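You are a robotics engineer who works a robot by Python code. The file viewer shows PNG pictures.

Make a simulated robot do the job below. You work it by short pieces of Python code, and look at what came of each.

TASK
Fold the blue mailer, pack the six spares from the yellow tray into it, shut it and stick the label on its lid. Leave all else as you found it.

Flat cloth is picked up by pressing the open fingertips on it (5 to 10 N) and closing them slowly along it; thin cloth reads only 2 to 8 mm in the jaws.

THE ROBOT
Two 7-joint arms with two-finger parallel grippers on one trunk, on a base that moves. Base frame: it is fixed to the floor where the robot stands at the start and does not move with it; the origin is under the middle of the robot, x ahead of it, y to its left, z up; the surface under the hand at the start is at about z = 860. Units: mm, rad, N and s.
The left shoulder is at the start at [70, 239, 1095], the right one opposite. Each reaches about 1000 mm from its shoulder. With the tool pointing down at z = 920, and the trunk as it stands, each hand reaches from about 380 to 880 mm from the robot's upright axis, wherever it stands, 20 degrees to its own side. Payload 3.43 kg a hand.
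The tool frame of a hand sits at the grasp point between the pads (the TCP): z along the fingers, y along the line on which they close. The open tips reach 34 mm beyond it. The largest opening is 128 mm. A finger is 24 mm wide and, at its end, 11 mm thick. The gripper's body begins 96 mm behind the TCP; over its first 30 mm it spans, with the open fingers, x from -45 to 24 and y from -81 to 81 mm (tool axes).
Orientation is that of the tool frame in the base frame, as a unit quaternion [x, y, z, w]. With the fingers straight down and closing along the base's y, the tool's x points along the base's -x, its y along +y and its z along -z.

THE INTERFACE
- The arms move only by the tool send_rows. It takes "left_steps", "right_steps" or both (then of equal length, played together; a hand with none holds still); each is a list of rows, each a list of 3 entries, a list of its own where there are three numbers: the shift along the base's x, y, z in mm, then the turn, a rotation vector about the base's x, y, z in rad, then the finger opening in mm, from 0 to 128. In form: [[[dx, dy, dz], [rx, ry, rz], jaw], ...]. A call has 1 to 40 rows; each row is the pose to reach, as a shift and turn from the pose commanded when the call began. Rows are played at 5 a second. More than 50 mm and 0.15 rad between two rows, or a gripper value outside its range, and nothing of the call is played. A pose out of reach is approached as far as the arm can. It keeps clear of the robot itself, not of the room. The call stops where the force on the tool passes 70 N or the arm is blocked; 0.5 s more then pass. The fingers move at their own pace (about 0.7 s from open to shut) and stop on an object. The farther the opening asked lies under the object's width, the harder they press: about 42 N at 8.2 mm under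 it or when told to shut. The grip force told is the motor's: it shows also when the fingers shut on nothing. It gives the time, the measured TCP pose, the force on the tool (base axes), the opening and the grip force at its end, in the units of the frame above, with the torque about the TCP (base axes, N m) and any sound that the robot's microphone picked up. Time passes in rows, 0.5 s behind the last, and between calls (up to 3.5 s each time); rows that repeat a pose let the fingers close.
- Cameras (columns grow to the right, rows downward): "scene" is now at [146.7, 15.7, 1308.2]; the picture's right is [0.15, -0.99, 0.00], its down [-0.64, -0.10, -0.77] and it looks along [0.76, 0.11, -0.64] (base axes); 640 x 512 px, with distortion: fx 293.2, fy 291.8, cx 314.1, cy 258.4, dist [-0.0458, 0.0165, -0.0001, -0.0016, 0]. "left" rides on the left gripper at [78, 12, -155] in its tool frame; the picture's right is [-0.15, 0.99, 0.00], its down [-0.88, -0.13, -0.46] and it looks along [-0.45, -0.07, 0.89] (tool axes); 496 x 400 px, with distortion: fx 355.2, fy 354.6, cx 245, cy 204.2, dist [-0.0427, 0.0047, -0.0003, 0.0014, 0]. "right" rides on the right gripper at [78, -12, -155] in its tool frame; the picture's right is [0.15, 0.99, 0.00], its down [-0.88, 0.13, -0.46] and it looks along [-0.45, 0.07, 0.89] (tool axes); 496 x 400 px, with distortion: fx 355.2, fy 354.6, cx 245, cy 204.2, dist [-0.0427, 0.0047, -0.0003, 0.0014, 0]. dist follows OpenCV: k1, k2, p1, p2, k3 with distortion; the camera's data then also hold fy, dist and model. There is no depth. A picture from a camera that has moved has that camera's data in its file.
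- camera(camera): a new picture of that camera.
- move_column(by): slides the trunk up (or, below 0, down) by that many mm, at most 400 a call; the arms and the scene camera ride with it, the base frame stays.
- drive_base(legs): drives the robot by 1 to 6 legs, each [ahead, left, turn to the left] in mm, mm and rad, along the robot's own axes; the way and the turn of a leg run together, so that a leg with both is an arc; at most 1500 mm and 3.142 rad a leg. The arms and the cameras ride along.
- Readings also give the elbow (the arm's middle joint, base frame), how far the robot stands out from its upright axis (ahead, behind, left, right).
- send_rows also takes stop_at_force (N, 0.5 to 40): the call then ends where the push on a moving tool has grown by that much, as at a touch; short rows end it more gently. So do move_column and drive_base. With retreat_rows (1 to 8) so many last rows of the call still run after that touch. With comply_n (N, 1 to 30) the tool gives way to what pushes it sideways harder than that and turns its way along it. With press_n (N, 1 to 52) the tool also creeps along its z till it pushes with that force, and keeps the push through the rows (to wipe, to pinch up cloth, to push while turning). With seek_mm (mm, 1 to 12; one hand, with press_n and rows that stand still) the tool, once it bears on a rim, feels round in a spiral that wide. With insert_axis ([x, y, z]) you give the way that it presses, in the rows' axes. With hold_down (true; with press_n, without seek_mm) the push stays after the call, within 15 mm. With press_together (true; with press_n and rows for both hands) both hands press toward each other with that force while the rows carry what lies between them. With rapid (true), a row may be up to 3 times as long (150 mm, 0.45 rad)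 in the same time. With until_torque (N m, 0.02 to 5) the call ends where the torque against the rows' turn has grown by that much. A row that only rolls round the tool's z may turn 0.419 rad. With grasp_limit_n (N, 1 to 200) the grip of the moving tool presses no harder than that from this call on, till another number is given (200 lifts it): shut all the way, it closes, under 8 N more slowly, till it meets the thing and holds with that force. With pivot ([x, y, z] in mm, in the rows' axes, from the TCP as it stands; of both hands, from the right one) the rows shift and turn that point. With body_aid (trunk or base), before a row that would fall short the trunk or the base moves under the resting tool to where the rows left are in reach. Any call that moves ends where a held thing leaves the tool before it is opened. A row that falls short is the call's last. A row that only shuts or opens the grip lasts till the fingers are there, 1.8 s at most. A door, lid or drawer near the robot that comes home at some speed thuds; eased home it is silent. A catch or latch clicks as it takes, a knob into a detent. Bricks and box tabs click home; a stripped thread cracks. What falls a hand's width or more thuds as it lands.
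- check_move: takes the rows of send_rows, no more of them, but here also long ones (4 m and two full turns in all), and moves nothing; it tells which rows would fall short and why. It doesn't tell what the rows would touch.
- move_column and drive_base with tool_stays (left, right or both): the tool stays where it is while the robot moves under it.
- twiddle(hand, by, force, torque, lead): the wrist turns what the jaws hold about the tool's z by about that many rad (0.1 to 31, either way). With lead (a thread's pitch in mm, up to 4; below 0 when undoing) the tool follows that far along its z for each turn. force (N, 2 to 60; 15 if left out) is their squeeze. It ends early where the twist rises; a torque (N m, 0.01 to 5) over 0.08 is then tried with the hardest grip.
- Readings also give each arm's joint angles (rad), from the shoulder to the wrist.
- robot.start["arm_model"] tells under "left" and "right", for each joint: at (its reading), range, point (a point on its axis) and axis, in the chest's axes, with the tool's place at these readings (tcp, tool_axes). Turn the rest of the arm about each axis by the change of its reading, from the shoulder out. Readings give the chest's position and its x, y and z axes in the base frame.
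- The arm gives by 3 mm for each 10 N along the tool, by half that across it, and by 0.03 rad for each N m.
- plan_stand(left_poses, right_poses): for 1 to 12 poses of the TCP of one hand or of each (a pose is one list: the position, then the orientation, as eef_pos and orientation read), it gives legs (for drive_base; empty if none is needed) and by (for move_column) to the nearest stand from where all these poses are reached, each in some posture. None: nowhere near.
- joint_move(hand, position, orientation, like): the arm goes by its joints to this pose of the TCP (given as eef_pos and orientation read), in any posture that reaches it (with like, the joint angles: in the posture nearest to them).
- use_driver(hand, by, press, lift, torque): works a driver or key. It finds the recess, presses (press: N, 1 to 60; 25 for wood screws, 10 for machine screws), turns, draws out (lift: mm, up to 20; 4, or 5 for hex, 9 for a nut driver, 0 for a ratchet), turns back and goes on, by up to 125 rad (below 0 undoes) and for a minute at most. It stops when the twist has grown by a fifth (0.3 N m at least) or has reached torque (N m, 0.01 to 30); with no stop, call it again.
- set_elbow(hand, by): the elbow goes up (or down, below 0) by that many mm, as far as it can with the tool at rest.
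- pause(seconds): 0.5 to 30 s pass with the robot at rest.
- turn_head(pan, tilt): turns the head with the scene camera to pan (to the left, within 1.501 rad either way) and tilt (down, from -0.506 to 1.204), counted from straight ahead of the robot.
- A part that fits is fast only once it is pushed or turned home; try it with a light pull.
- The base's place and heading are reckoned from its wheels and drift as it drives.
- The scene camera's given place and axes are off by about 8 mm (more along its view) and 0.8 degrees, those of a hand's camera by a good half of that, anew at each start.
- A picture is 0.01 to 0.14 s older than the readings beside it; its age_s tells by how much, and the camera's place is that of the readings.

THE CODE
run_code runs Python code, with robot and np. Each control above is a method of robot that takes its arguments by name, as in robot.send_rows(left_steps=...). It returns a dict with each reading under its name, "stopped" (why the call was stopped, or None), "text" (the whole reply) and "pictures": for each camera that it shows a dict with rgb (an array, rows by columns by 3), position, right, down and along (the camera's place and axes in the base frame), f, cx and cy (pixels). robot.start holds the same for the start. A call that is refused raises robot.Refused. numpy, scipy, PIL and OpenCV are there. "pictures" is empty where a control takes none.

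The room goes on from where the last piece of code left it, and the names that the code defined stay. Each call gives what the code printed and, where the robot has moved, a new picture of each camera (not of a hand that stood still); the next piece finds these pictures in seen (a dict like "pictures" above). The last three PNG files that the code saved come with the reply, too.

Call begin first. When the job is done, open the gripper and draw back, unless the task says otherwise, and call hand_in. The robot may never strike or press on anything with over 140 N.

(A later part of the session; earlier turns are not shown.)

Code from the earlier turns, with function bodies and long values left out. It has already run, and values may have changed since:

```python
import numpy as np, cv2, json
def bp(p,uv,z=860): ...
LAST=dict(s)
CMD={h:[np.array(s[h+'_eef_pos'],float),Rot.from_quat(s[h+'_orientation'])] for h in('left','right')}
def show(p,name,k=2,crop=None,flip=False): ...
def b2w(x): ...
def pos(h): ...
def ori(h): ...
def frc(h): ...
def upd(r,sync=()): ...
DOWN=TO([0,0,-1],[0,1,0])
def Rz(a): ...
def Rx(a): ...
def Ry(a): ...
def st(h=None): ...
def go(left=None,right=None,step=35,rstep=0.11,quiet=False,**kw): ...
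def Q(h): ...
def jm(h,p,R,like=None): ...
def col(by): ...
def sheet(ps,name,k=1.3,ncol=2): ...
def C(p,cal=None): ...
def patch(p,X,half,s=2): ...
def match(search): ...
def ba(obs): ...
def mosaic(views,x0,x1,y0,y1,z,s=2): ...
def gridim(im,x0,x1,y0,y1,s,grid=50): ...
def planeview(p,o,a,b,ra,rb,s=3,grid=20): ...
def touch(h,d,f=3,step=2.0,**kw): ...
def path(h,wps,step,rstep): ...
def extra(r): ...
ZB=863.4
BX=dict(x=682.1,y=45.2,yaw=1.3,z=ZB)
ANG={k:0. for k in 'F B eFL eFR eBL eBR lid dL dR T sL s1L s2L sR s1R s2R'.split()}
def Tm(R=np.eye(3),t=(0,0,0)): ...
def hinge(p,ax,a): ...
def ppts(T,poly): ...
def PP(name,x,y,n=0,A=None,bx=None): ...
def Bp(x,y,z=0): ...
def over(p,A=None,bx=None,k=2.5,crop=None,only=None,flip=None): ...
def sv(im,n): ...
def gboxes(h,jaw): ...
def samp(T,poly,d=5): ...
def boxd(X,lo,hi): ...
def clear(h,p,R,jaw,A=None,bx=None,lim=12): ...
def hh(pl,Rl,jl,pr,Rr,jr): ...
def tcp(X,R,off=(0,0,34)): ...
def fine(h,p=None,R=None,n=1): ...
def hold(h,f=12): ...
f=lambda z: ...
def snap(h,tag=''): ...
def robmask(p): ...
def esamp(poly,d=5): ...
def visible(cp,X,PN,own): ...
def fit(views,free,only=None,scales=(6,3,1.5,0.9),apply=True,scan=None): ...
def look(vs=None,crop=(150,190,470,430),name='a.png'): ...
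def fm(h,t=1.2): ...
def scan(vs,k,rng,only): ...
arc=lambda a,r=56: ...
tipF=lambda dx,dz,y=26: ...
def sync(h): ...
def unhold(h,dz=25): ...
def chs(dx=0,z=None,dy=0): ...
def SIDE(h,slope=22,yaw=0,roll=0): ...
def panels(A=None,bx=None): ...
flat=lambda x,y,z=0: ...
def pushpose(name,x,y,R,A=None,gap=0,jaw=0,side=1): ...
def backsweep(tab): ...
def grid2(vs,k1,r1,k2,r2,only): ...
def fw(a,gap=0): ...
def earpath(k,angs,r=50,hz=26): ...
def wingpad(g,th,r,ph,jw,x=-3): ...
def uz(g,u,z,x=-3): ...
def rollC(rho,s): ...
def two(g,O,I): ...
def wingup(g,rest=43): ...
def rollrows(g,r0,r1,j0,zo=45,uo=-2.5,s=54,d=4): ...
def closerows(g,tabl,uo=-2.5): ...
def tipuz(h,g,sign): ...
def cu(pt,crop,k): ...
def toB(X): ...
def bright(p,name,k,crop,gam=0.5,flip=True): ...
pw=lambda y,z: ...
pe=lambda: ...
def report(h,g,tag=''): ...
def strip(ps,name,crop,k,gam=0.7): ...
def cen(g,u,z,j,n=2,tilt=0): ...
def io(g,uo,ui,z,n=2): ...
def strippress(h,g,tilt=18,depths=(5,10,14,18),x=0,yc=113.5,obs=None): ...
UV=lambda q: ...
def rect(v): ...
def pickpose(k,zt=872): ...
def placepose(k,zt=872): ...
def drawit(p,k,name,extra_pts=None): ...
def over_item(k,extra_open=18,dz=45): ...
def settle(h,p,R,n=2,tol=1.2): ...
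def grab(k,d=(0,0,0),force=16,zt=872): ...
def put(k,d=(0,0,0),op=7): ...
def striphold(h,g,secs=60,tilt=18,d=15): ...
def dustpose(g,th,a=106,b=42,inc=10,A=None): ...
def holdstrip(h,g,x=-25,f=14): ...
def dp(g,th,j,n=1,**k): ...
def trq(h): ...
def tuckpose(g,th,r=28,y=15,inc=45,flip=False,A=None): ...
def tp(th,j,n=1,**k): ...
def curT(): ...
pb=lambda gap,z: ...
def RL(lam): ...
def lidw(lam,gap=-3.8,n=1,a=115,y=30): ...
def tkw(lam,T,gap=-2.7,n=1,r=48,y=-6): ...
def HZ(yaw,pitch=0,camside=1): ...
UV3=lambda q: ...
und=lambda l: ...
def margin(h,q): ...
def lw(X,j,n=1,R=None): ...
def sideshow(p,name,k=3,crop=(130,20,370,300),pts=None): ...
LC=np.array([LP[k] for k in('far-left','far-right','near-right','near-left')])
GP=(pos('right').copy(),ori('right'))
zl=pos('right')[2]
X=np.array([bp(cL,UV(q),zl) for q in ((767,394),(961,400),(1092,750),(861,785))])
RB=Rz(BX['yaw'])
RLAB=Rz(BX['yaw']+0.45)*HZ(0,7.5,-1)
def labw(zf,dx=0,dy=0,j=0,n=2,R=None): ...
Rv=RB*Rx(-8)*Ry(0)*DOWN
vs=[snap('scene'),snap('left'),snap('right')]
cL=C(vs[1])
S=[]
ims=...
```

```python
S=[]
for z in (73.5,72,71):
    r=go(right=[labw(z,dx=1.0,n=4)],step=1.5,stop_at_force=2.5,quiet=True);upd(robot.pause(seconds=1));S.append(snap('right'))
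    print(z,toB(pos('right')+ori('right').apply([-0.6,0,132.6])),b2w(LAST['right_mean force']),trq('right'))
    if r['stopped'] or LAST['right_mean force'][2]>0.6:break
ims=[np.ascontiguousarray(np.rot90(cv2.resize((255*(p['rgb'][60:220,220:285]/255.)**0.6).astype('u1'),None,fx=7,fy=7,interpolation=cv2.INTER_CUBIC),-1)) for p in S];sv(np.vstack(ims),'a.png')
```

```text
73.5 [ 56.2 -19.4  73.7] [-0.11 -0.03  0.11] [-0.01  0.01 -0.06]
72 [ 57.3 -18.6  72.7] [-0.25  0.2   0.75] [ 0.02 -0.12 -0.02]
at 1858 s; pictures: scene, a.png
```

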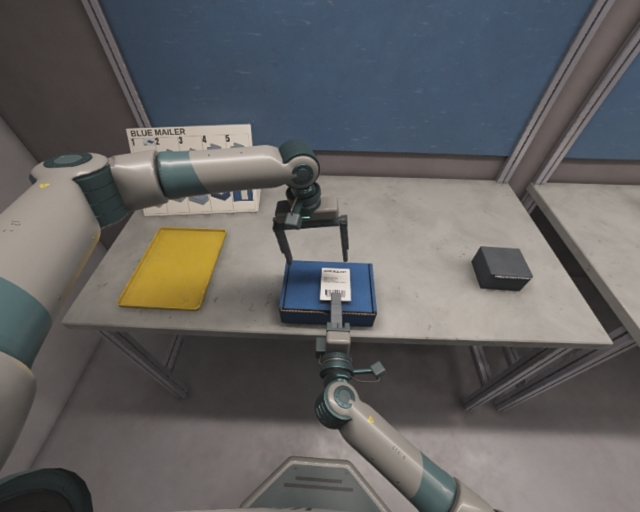

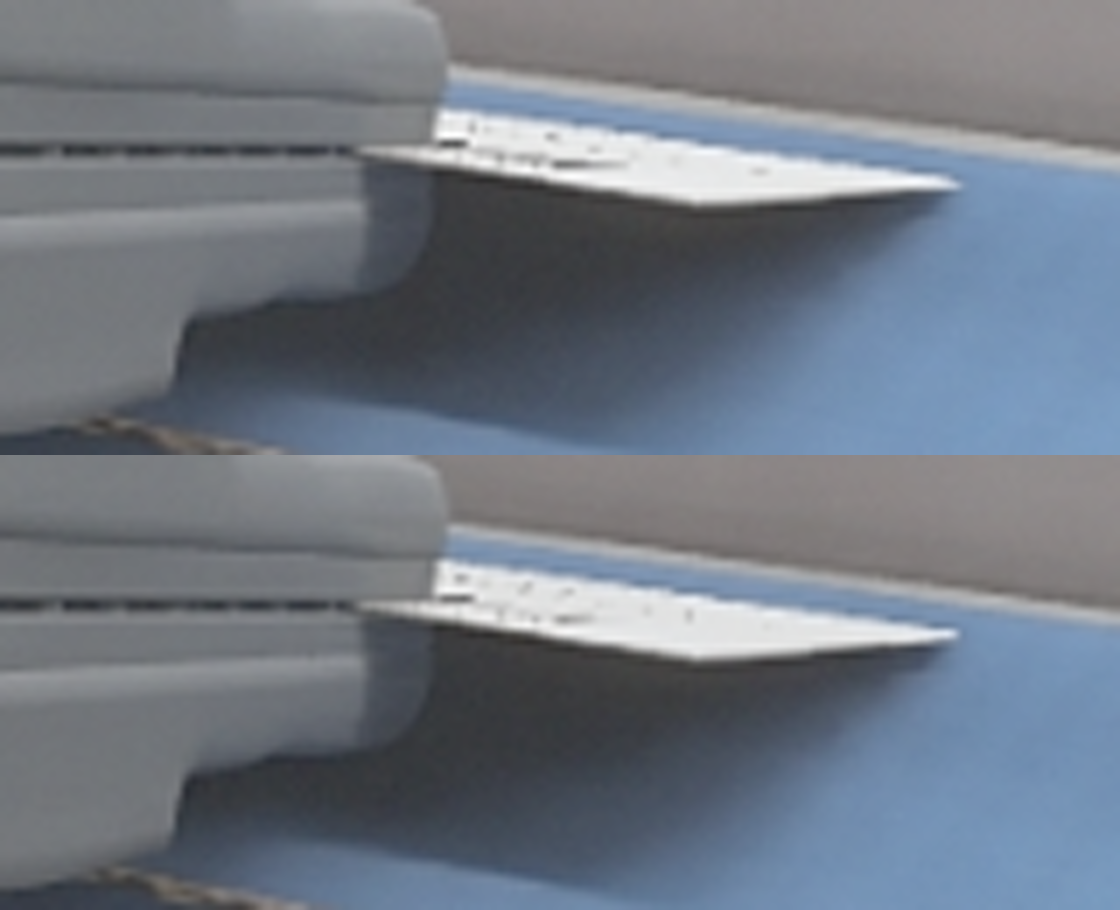

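```python
Rp=RB*Ry(4)*DOWN
def lp(x,y,z,R=None,n=2):
    R=Rp if R is None else R
    return (tcp(Bp(x,y,z),R),R,0,n)
print(hh(*lp(42,-19.3,77)[:3],pos('right'),ori('right'),6))
go(left=[lp(42,-10,125,n=4),lp(42,-19.3,92)],quiet=True);settle('left',*lp(42,-19.3,86)[:2])
r=go(left=[lp(42,-19.3,68)],step=1.0,stop_at_force=2.2,quiet=True);print(toB(pos('left')+ori('left').apply([0,0,34])),frc('left'))
hold('left',3)
upd(robot.pause(seconds=1));print(LAST['left_mean force'],LAST['right_mean force'],toB(pos('left')+ori('left').apply([0,0,34])))
a=snap('right');sideshow(a,'a.png',6,(170,40,310,240));bright(snap('left'),'b.png',2.5,(0,0,496,320),0.9)
```

```text
(69.9, 'f-', 'f-')
STOPPED stopped in row 11 (left hand): the force on the tool changed by as much as was asked; the commanded pose now lies on the row's line, as far along as the tool got
[ 42.  -18.9  77.5] [ 0.59  0.26 -0.2 ]
[]
left p [636.1   34.32 974.7 ] z [-0.07 -0.01 -1.  ] y [-0.02  1.   -0.  ] F [0.24 1.28 2.8 ] gap 0.1 grip 32.4 t 1866.2
[-0.54, 0.65, 2.8] [0.31, -0.28, 0.2] [ 42.1 -19.1  77.4]
at 1867 s; pictures: scene, left, a.png, b.png
```

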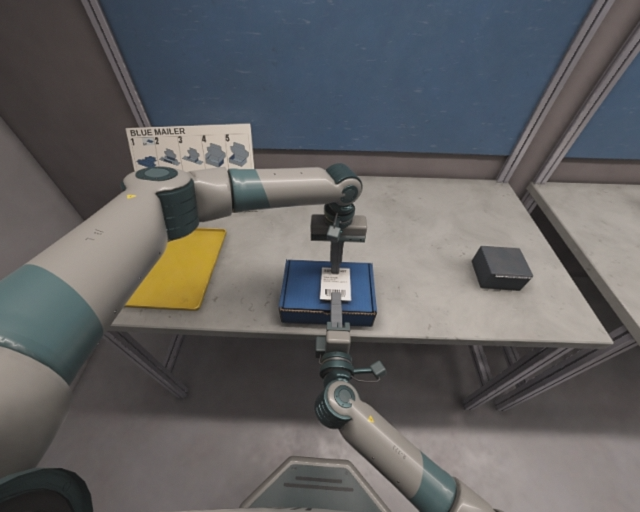

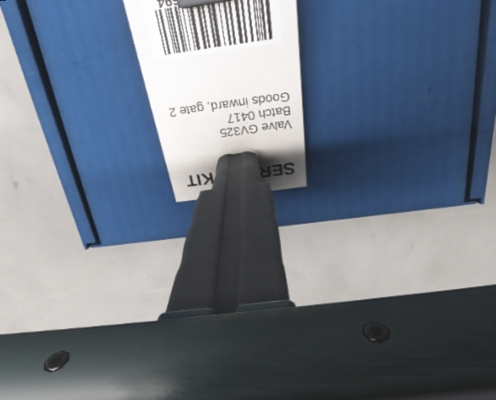

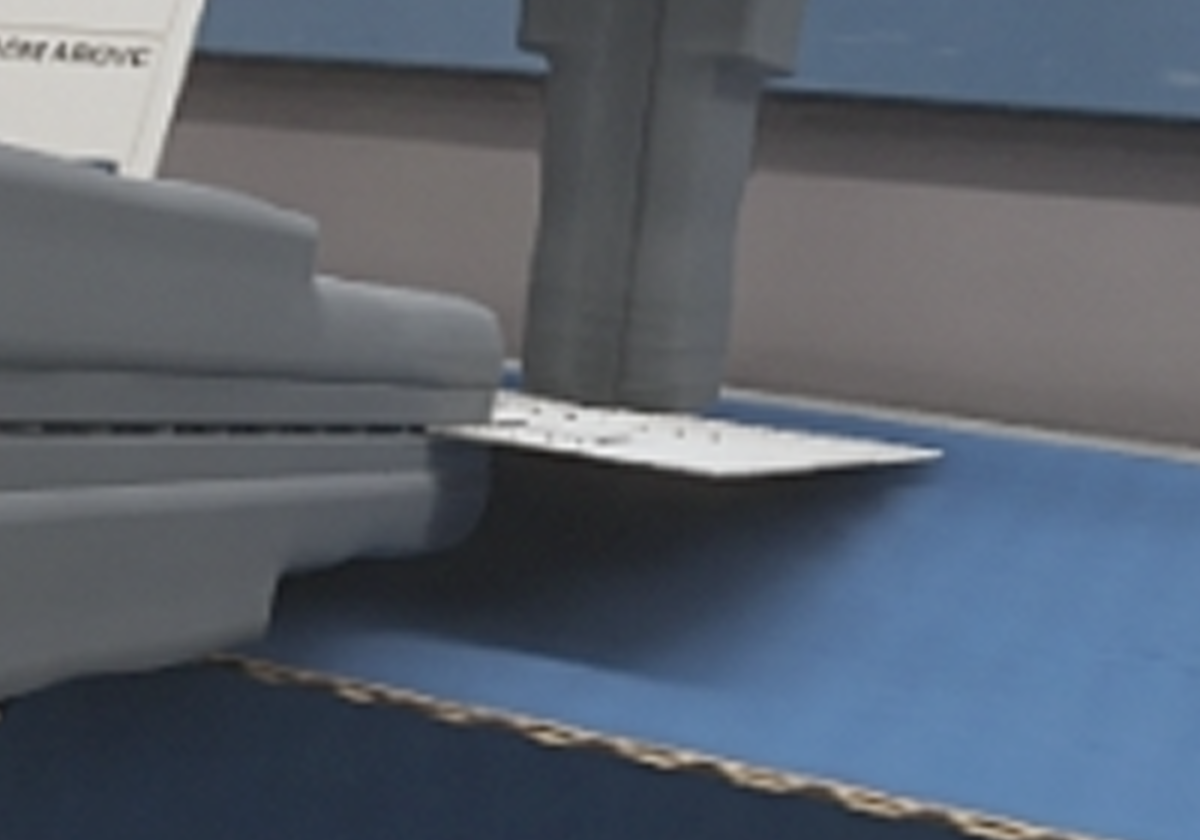

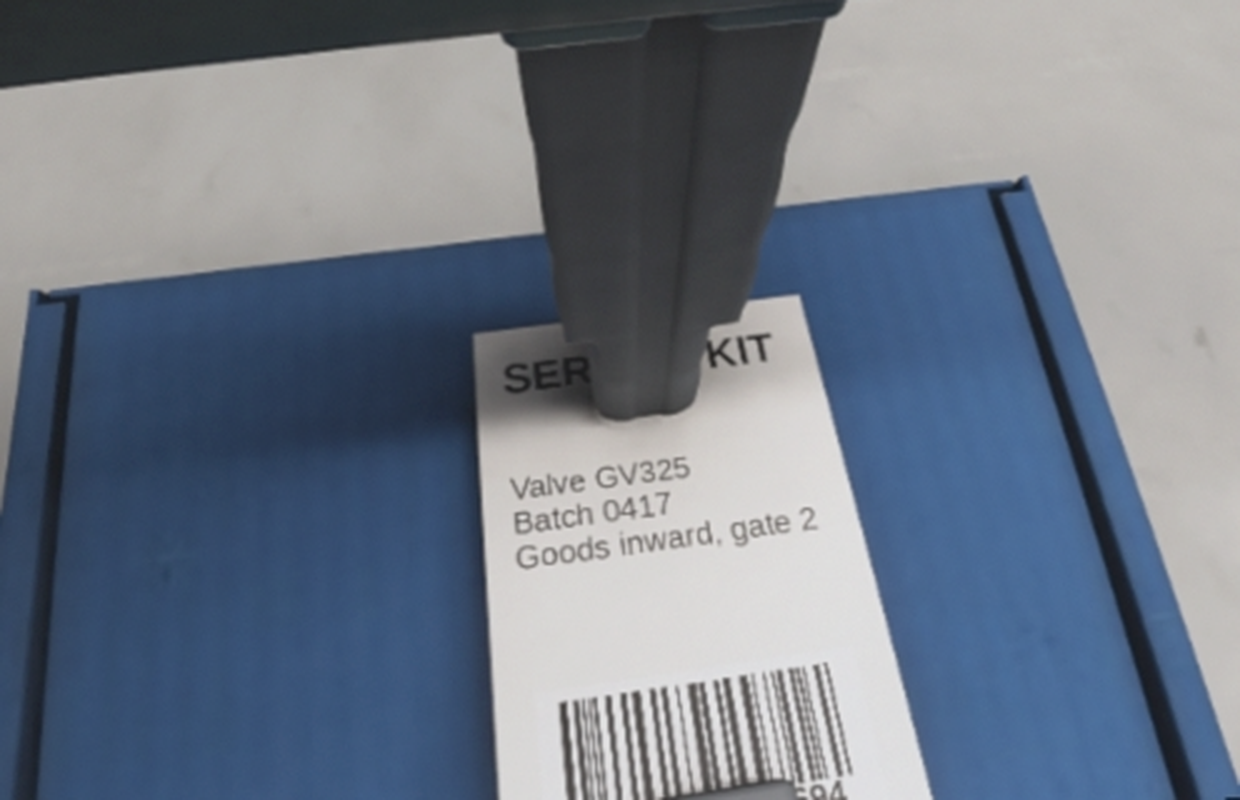

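```python
p0=CMD['right'][0].copy();zt=RLAB.apply([0,0,1]);S=[]
go(right=[(p0+[0,0,1.2],None,5,6)],quiet=True);S.append(snap('right'));print(frc('right'),frc('left'),LAST['right_finger_gap'])
r=go(right=[(p0+[0,0,1.2]-zt*9,None,5,3)],step=1.5,quiet=True);S.append(snap('right'));print(frc('right'),frc('left'))
r=go(right=[(p0+[0,0,1.2]-zt*26,None,5,3)],step=1.5,quiet=True);S.append(snap('right'));print(frc('right'),frc('left'))
upd(robot.pause(seconds=1.5));print(LAST['left_mean force'],toB(pos('left')+ori('left').apply([0,0,34])))
ims=[np.ascontiguousarray(np.rot90(cv2.resize((255*(p['rgb'][60:240,215:295]/255.)**0.6).astype('u1'),None,fx=6,fy=6,interpolation=cv2.INTER_CUBIC),-1)) for p in S];sv(np.vstack(ims),'a.png')
bright(snap('left'),'b.png',2.5,(0,0,496,320),0.9)
```

```text
[ 0.71  0.33 -1.1 ] [-0.13 -0.48  5.  ] 4.3
[ 0.79 -0.52 -1.  ] [0.98 0.57 3.2 ]
[-0.25 -0.55  0.4 ] [0.23 0.46 2.5 ]
[-0.36, -0.51, 2.81] [ 41.2 -19.3  75.4]
at 1875 s; pictures: scene, right, a.png, b.png
```

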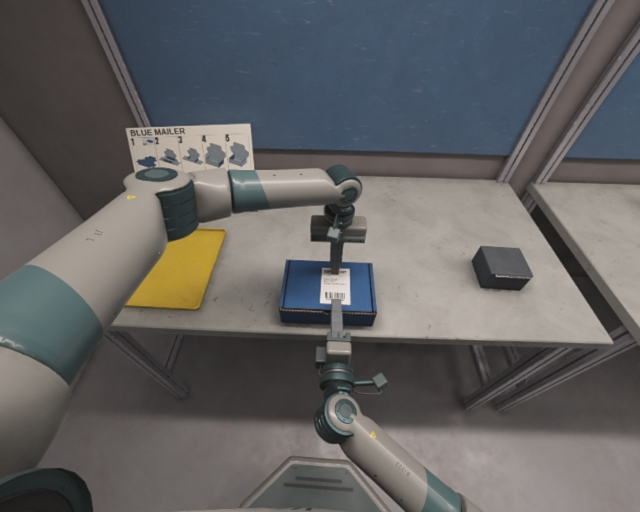

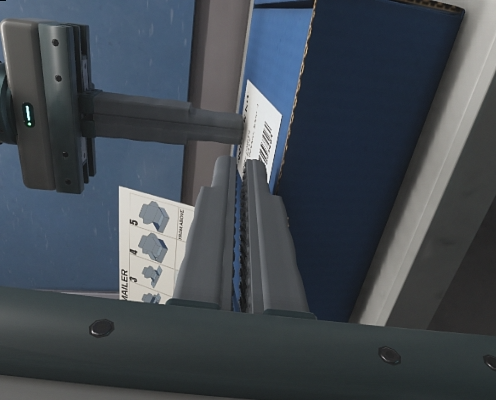

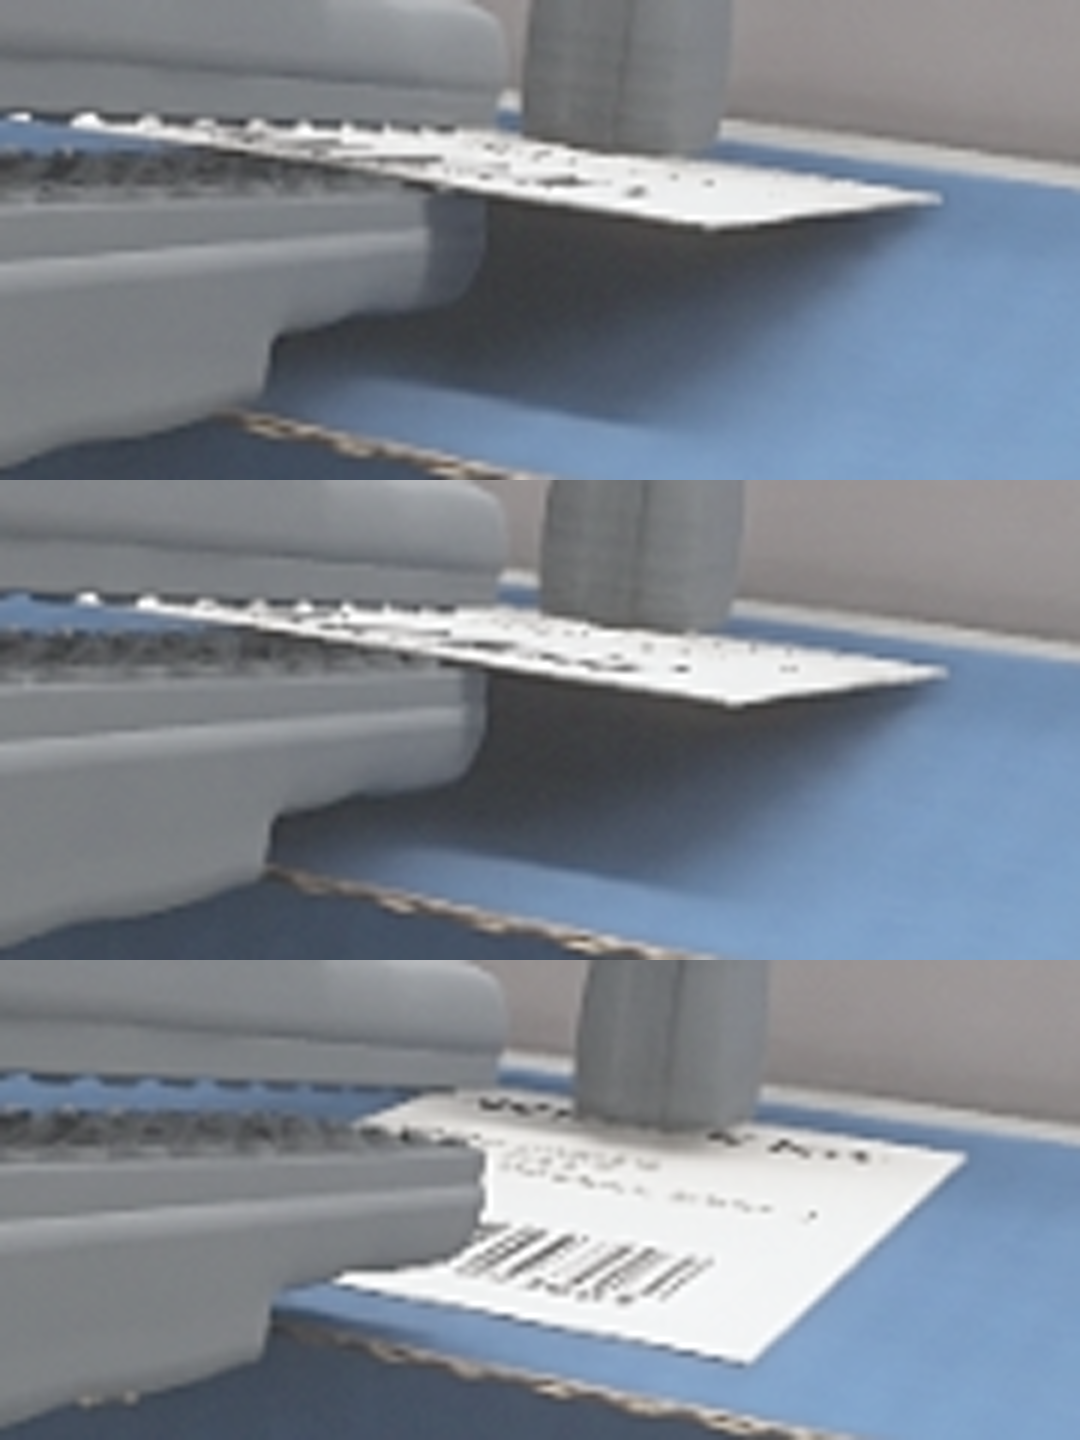

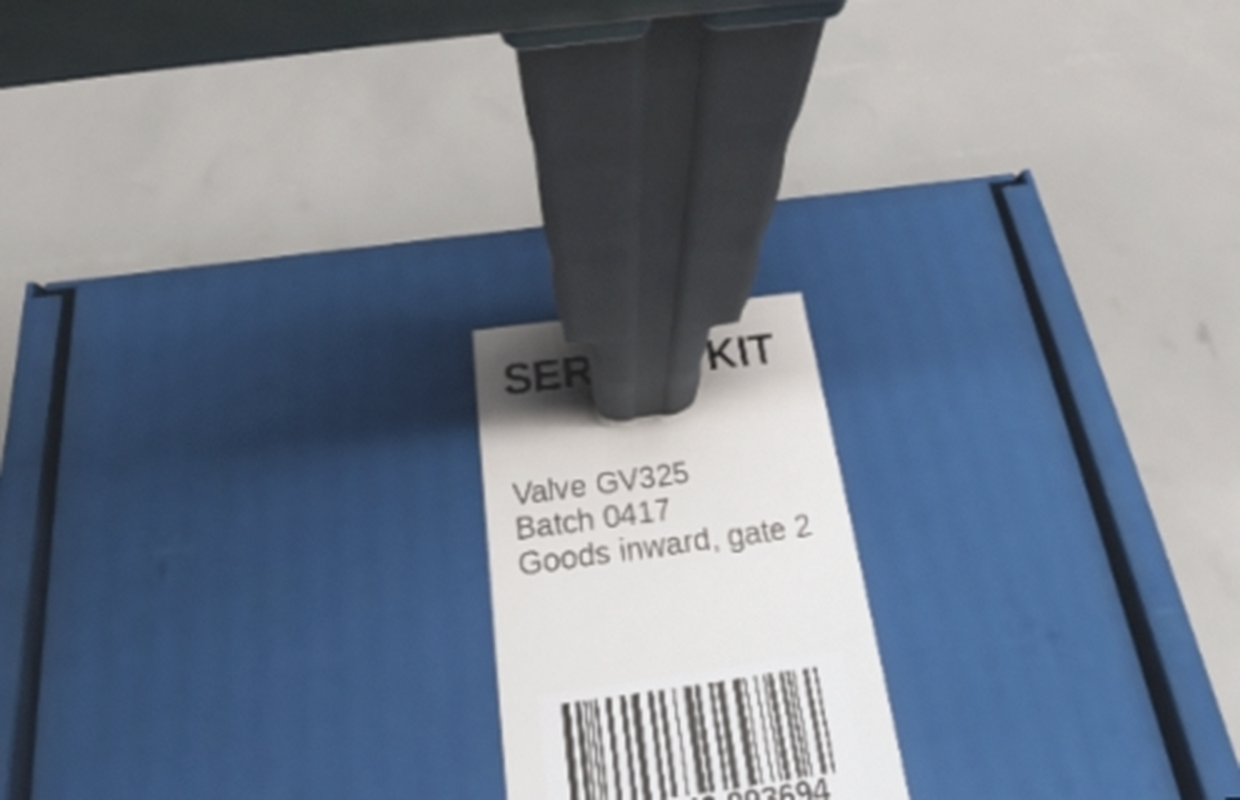

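```python
go(right=[(CMD['right'][0]+[-25,-30,35],None,30,3)],quiet=True)
hold('left',12);upd(robot.pause(seconds=2));print(LAST['left_mean force'])
unhold('left',10)
Rp=RB*Ry(-1)*DOWN
tipz=lambda:toB(pos('left')+ori('left').apply([0,0,34]))
first=True
for x,ys in ((42,(-19.3,5,-44)),(14,(-44,-19.3,5)),(-14,(5,-19.3,-44)),(-42,(-44,-19.3,5))):
    for y in ys:
        zl=75.3+(x-42)*0.02
        go(left=[lp(x,y,zl+7,n=3)],quiet=True)
        if first: settle('left',*lp(x,y,zl+7)[:2]);first=False
        go(left=[lp(x,y,zl+1,n=2),lp(x,y,zl-3,n=1),lp(x,y,zl-7,n=7)],quiet=True)
        print((x,y),tipz(),frc('left'))
        go(left=[lp(x,y,zl+7,n=2)],quiet=True)
```

```text
[]
left p [635.11  34.07 972.3 ] z [-0.06 -0.01 -1.  ] y [-0.02  1.   -0.01] F [-2.38  1.56 12.4 ] gap 0.1 grip 32.2 t 1877.5
[-2.79, 0.82, 11.6]
(42, -19.3) [ 42.5 -18.6  72.9] [ 0.42 -1.15  7.  ]
(42, 5) [41.9  4.9 74.4] [-2.25  0.08  8.4 ]
(42, -44) [ 43.2 -44.9  74.7] [-0.3   0.81  6.1 ]
(14, -44) [ 13.9 -44.5  72.8] [-1.75  0.05  7.5 ]
(14, -19.3) [ 13.2 -19.2  72.8] [-1.03 -0.76  8.  ]
(14, 5) [14.2  4.4 72.6] [-1.63  1.26  8.3 ]
(-14, 5) [-13.3   4.3  71.8] [-0.97 -0.16  6.6 ]
(-14, -19.3) [-14.1 -18.2  71.4] [1.45 1.17 6.1 ]
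(-14, -44) [-13.7 -43.7  72.4] [1.51 0.22 8.6 ]
(-42, -44) [-42.6 -44.7  72.1] [-1.19 -0.2   7.8 ]
(-42, -19.3) [-42.3 -18.2  71.4] [-1.26  3.03  6.6 ]
(-42, 5) [-41.8   6.   70.9] [-0.31  0.39  5.8 ]
at 1932 s; pictures: scene, right, left
```

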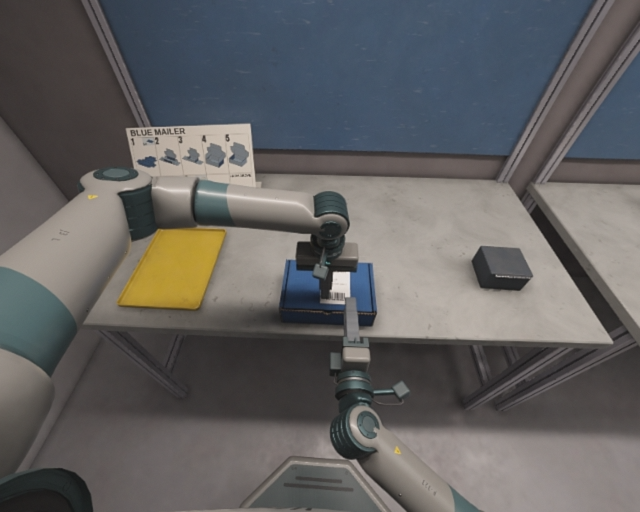

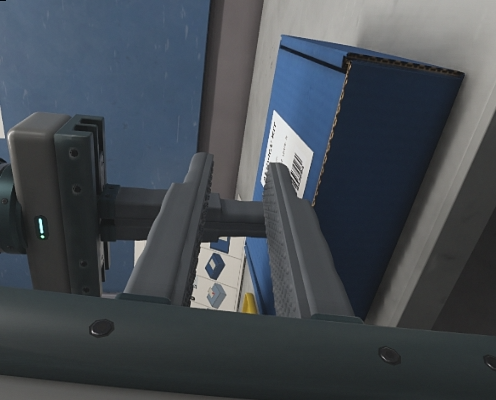

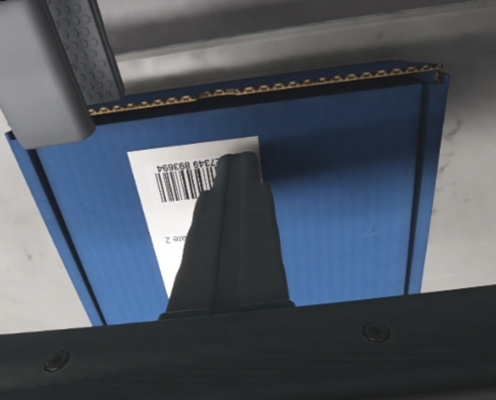

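```python
go(right=[(np.array([470,-170,1010.]),None,60,2)],quiet=True)
for x,y in ((-42,5),(-42,-44),(-20,-19.3),(0,-19.3),(20,-19.3),(42,-44),(42,5)):
    zl=73.5+(x-42)*0.02
    go(left=[lp(x,y,zl+9,n=3),lp(x,y,zl,n=2),lp(x,y,zl-5,n=2),lp(x,y,zl-10.5,n=12)],quiet=True)
    print((x,y),tipz(),frc('left'))
    go(left=[lp(x,y,zl-2,n=1),lp(x,y,zl+9,n=2)],quiet=True)
go(left=[(np.array([590,55,1085.]),RB*Ry(8)*DOWN,128,5)],quiet=True)
F1=snap('left');bright(F1,'a.png',2.5,(0,0,496,320),0.9)
```

```text
(-42, 5) [-41.6   4.4  70.8] [-2.1   2.21 16.8 ]
(-42, -44) [-41.8 -44.7  71.3] [-2.    0.64 17.1 ]
(-20, -19.3) [-20.2 -21.3  71.7] [-2.33  0.2  18.3 ]
(0, -19.3) [ -0.2 -18.4  72.4] [-4.32  4.36 18.6 ]
(20, -19.3) [ 20.4 -18.8  72.7] [-2.94  2.95 18.5 ]
(42, -44) [ 42.2 -44.2  72.4] [-2.19  3.06 18.4 ]
(42, 5) [41.2  5.3 73.4] [-3.52  1.56 18.3 ]
at 1971 s; pictures: scene, right, left, a.png
```

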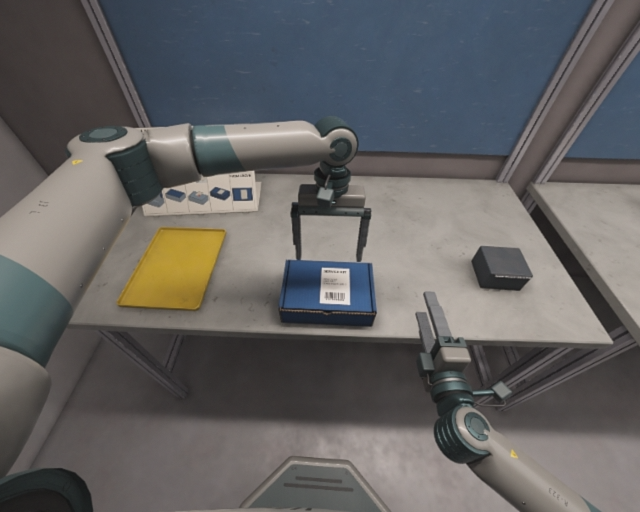

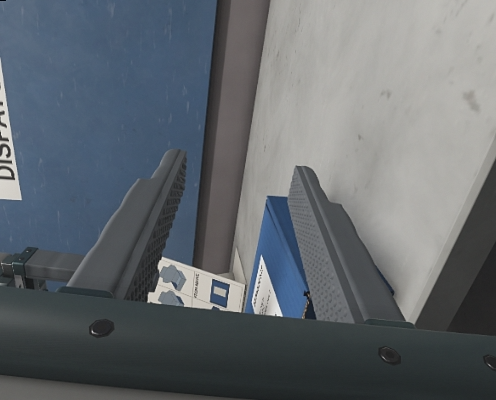

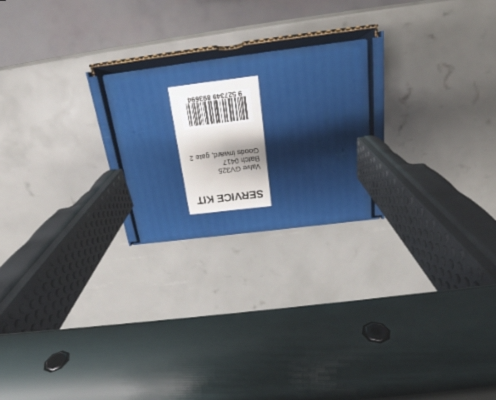

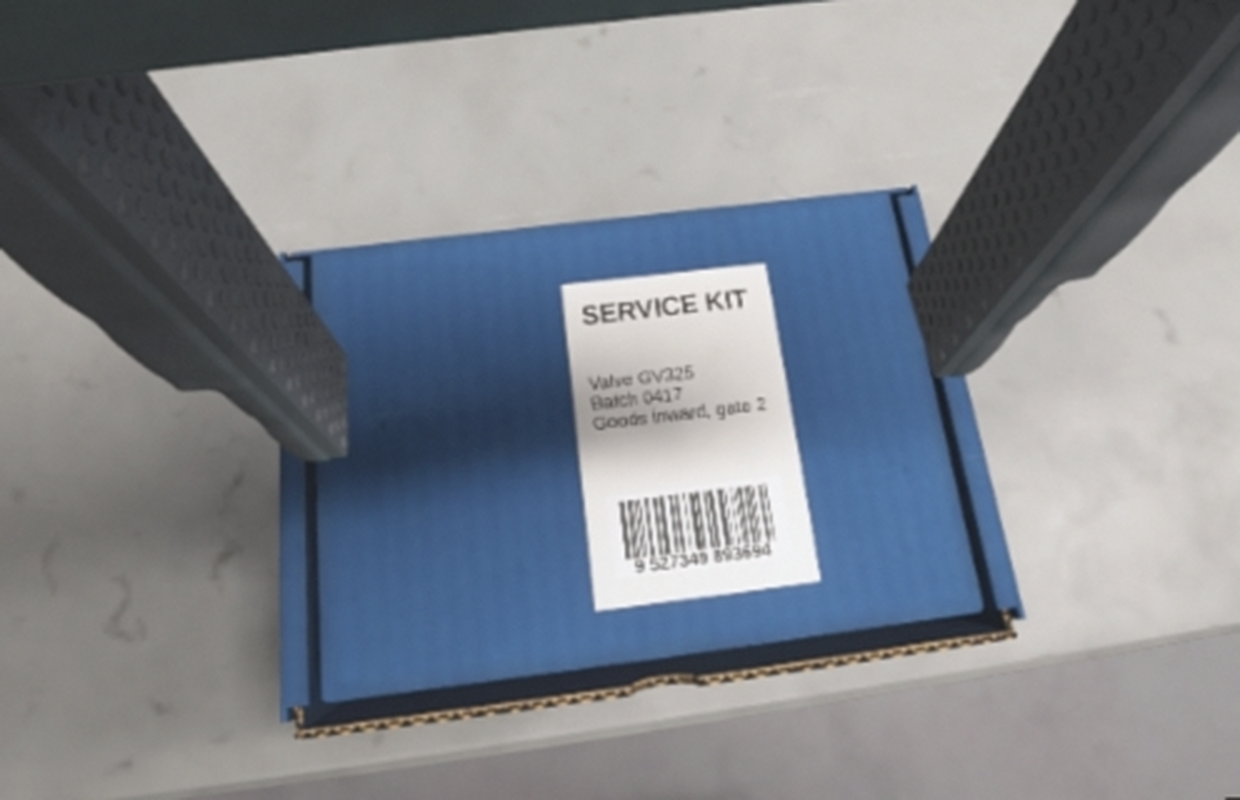

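```python
def labelpos(p):
    c=C(p);o=Bp(0,0,74);ex=RB.apply([1,0,0]);eyv=RB.apply([0,1,0])
    im=planeview(c,o,-eyv,-ex,(-140,140),(-100,100),s=4,grid=0)
    g=im.astype(int);m=(g[...,0]>120)&(abs(g[...,0]-g[...,2])<35);m[:130]=0;m[-130:]=0;m[:,:380]=0;m[:,-240:]=0
    ys,xs=np.nonzero(m);rr=cv2.minAreaRect(np.c_[xs,ys].astype('f4'))
    row=g[400-200];blue=(g[560,:,2]-g[560,:,0]>25);l,r_=np.nonzero(blue)[0][[0,-1]]
    col_=(g[:,300,2]-g[:,300,0]>25);t=np.nonzero(col_)[0][0]
    print('centre x %.1f y %.1f size %s ang %.1f | box sides y %.1f %.1f back x %.1f'%(100-rr[0][1]/4,140-rr[0][0]/4,np.round(np.array(rr[1])/4,1),rr[2],140-l/4,140-r_/4,100-t/4));return im
i1=labelpos(F1)
go(left=[lp(0,-10,125,n=4),lp(0,-30,84)],quiet=True);settle('left',*lp(0,-30,81)[:2])
go(left=[lp(0,-30,66)],step=1.0,stop_at_force=2.5,quiet=True)
p0=CMD['left'][0].copy();F=[]
for d in (10,20):
    r=go(left=[(p0+RB.apply([0,d,0]),None,0)],step=1.5,press_n=4,insert_axis=[0,0,-1],quiet=True);p0[2]=pos('left')[2];print(tipz(),frc('left'))
unhold('left',15)
go(left=[(np.array([590,55,1085.]),RB*Ry(8)*DOWN,128,5)],quiet=True);settle('left',np.array([590,55,1085.]),RB*Ry(8)*DOWN)
F2=snap('left');i2=labelpos(F2)
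sv(np.vstack([i1,i2]),'a.png')
```

```text
centre x 0.3 y -22.0 size [ 77.5 115.6] ang 0.7 | box sides y 119.5 -125.8 back x 82.5
STOPPED stopped in row 11 (left hand): the force on the tool changed by as much as was asked; the commanded pose now lies on the row's line, as far along as the tool got
[ -0.8 -22.2  73.3] [ 0.36 -3.72  4.7 ]
[ 0.1 -9.9 72.2] [-1.   -3.36  3.6 ]
centre x -0.4 y -19.6 size [ 77.3 115.6] ang 0.6 | box sides y 121.5 -123.5 back x 81.8
at 1986 s; pictures: scene, a.png
```

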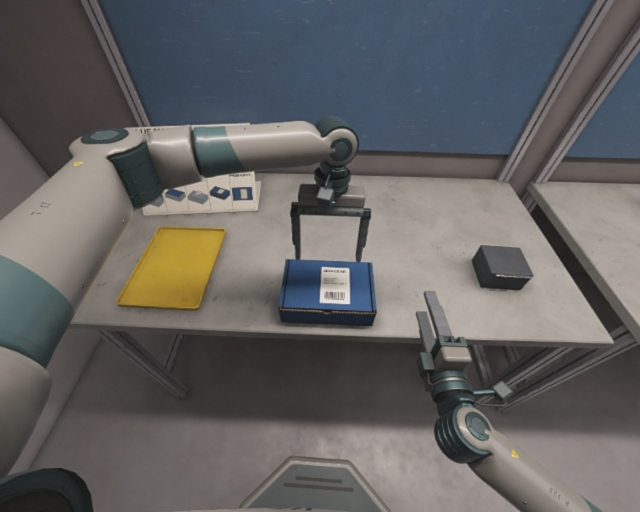

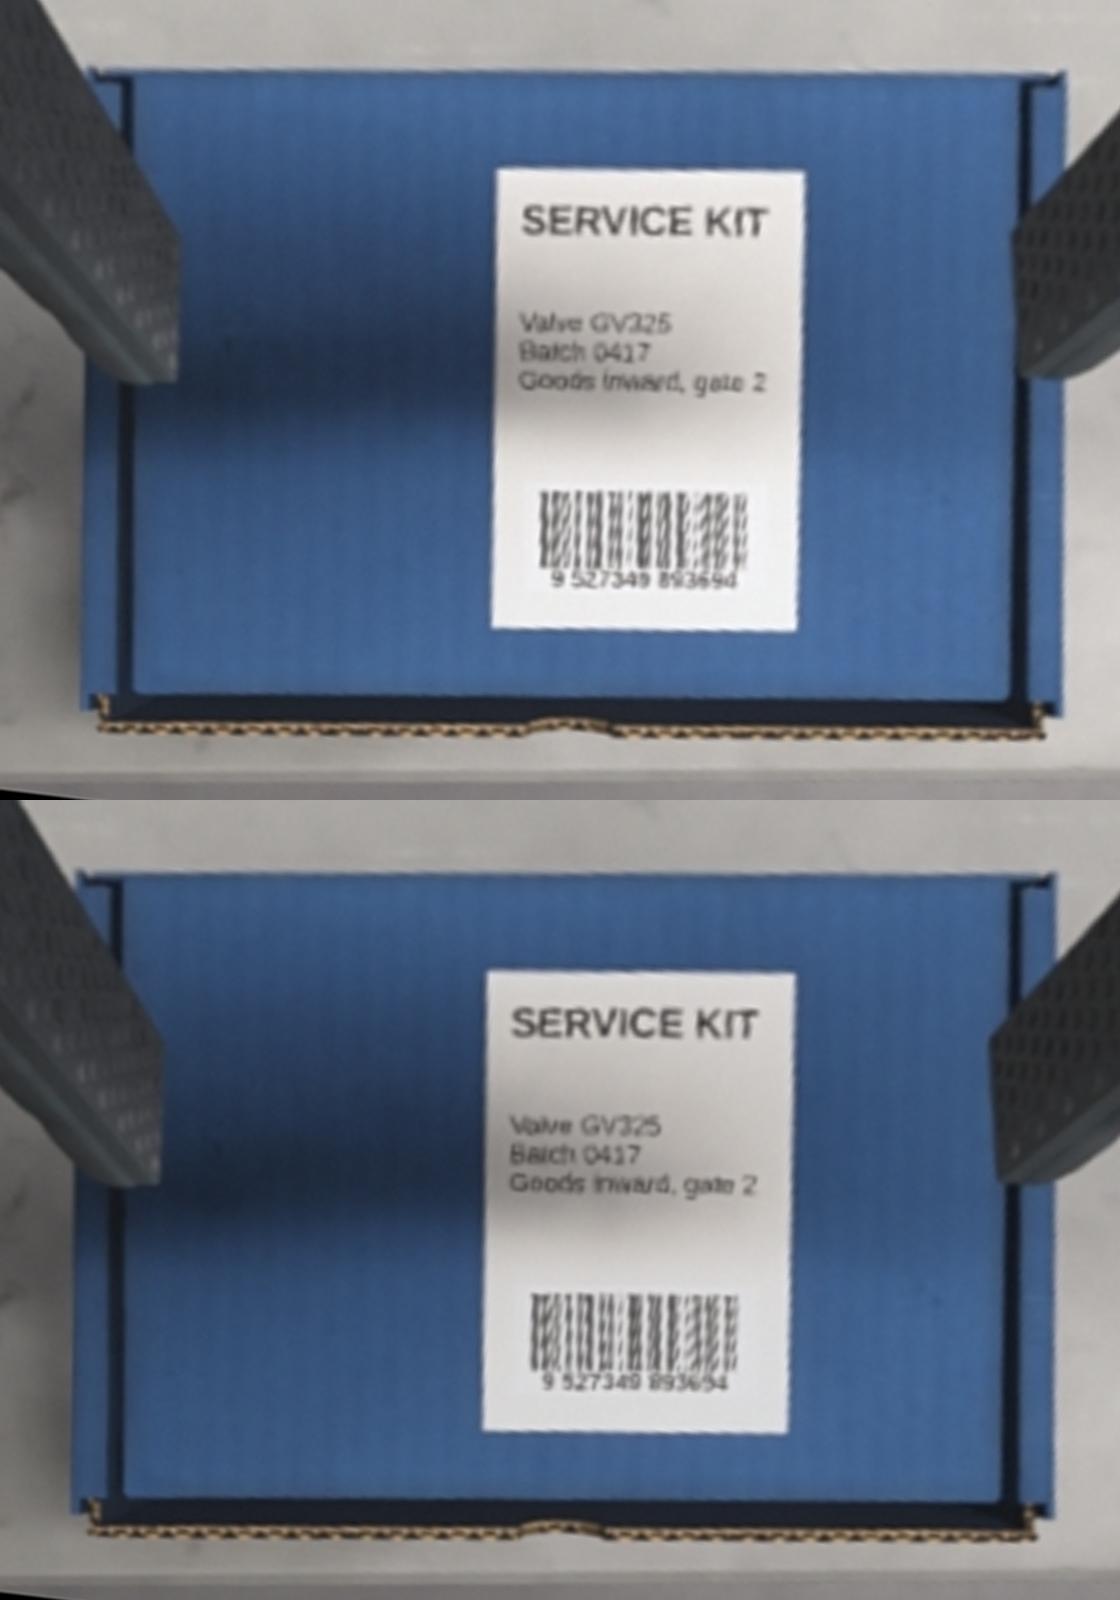

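```python
BX.update(y=BX['y']-1.0,x=BX['x']+0.5,yaw=BX['yaw']-0.5);RB=Rz(BX['yaw'])
go(right=[(np.array([450,-290,1020.]),None,60,2)],quiet=True)
for g in (1,-1):
    R=RB*Rx(g*8)*DOWN;X=Bp(-15,g*115.5,76)
    print(hh(tcp(X,R),R,0,pos('right'),ori('right'),60))
    go(left=[(tcp(X+[0,0,60],R),R,0,4),(tcp(X+[0,0,14],R),R,0,2)],quiet=True);settle('left',tcp(X+[0,0,8],R),R)
    touch('left',[0,0,-16],2.5,1.0,quiet=True);print(g,'touch',tipz());p0=CMD['left'][0].copy()
    for d in (5,10,13):
        go(left=[(p0-[0,0,d],None,0,4)],quiet=True);print(d,tipz(),frc('left'))
    go(left=[(p0,None,0,3),(p0+[0,0,70],None,0,2)],quiet=True)
```

```text
(363.3, 'body', 'f-')
STOPPED stopped in row 14 (left hand): the force on the tool changed by as much as was asked; the commanded pose now lies on the row's line, as far along as the tool got
1 touch [-14.5 117.5  73.9]
5 [-14.6 117.4  73.7] [-1.62  0.53 10.3 ]
10 [-13.5 116.4  74.8] [-1.88 -0.84 20.  ]
13 [-13.5 116.3  74.6] [-4.05  1.9  27.5 ]
(179.2, 'body', 'f-')
STOPPED stopped in row 12 (left hand): the force on the tool changed by as much as was asked; the commanded pose now lies on the row's line, as far along as the tool got
-1 touch [ -14.4 -115.1   73.5]
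5 [ -14.4 -115.2   73.2] [-0.57  2.53  7.9 ]
10 [ -14.3 -115.2   73. ] [-1.55  5.07 18.2 ]
13 [ -14.3 -115.2   73. ] [-0.96  3.77 24.4 ]
at 2013 s; pictures: scene, right, left
```

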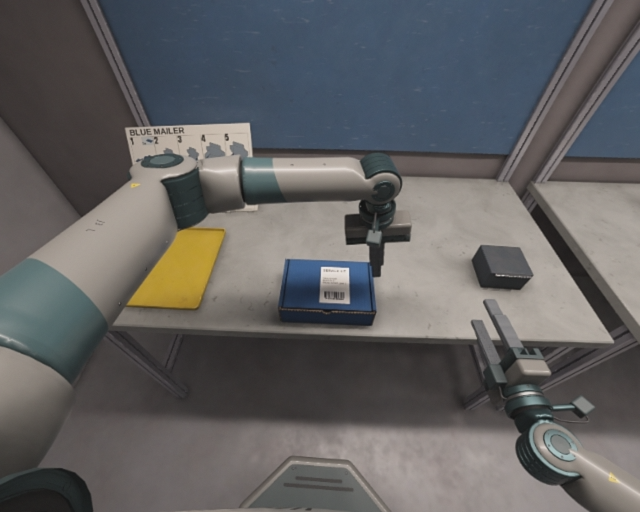

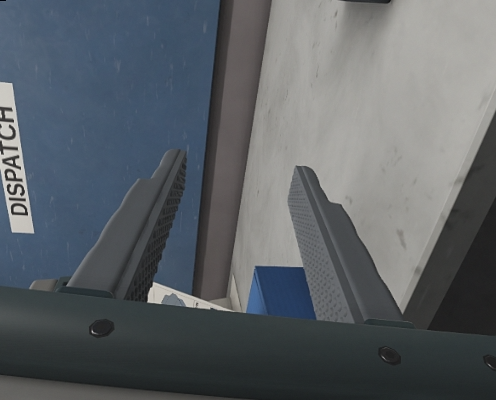

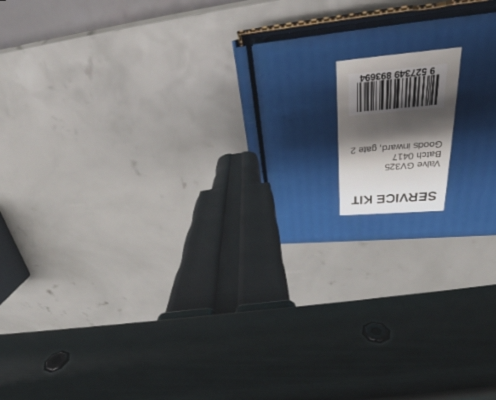

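```python
go(left=[(np.array([560,120,1080.]),Ry(-10)*DOWN,100),(np.array([520,300,1050.]),Rz(-50)*Ry(-35)*DOWN,128,4)],right=[(np.array([440,-330,1070.]),None,110,4)],grasp_limit_n=200)
a=snap('left')
for i in range(2): r=robot.pause(seconds=30);upd(r);print(extra(r))
b=snap('left');c=snap('scene')
print('change in left picture',np.abs(cv2.GaussianBlur(a['rgb'].astype('f4'),(0,0),2)/a['rgb'].mean()-cv2.GaussianBlur(b['rgb'].astype('f4'),(0,0),2)/b['rgb'].mean()).max())
bright(b,'a.png',2.5,(0,0,496,320),0.7);show(c,'b.png',2.4,(40,100,640,380))
st()
```

```text
left p [ 520.66  301.69 1048.7 ] z [ 0.37 -0.44 -0.82] y [0.77 0.64 0.  ] F [0.3  0.75 0.7 ] gap 128.0 grip 0.1 t 2016.5
right p [ 437.86 -330.06 1068.1 ] z [ 0.99  0.02 -0.13] y [-0.13  0.   -0.99] F [ 0.41 -0.42  0.1 ] gap 110.0 grip 0.1 t 2016.5
[]
[]
change in left picture 0.18667970856509752
left p [ 520.83  301.54 1048.6 ] z [ 0.37 -0.44 -0.82] y [0.77 0.64 0.  ] F [ 0.81 -0.84  0.7 ] gap 128.0 grip 0.0 t 2076.5
right p [ 437.74 -330.13 1068.2 ] z [ 0.99  0.02 -0.13] y [-0.13  0.   -0.99] F [-0.63  0.37  0.6 ] gap 110.0 grip 0.0 t 2076.5
at 2077 s; pictures: scene, right, left, a.png, b.png
```

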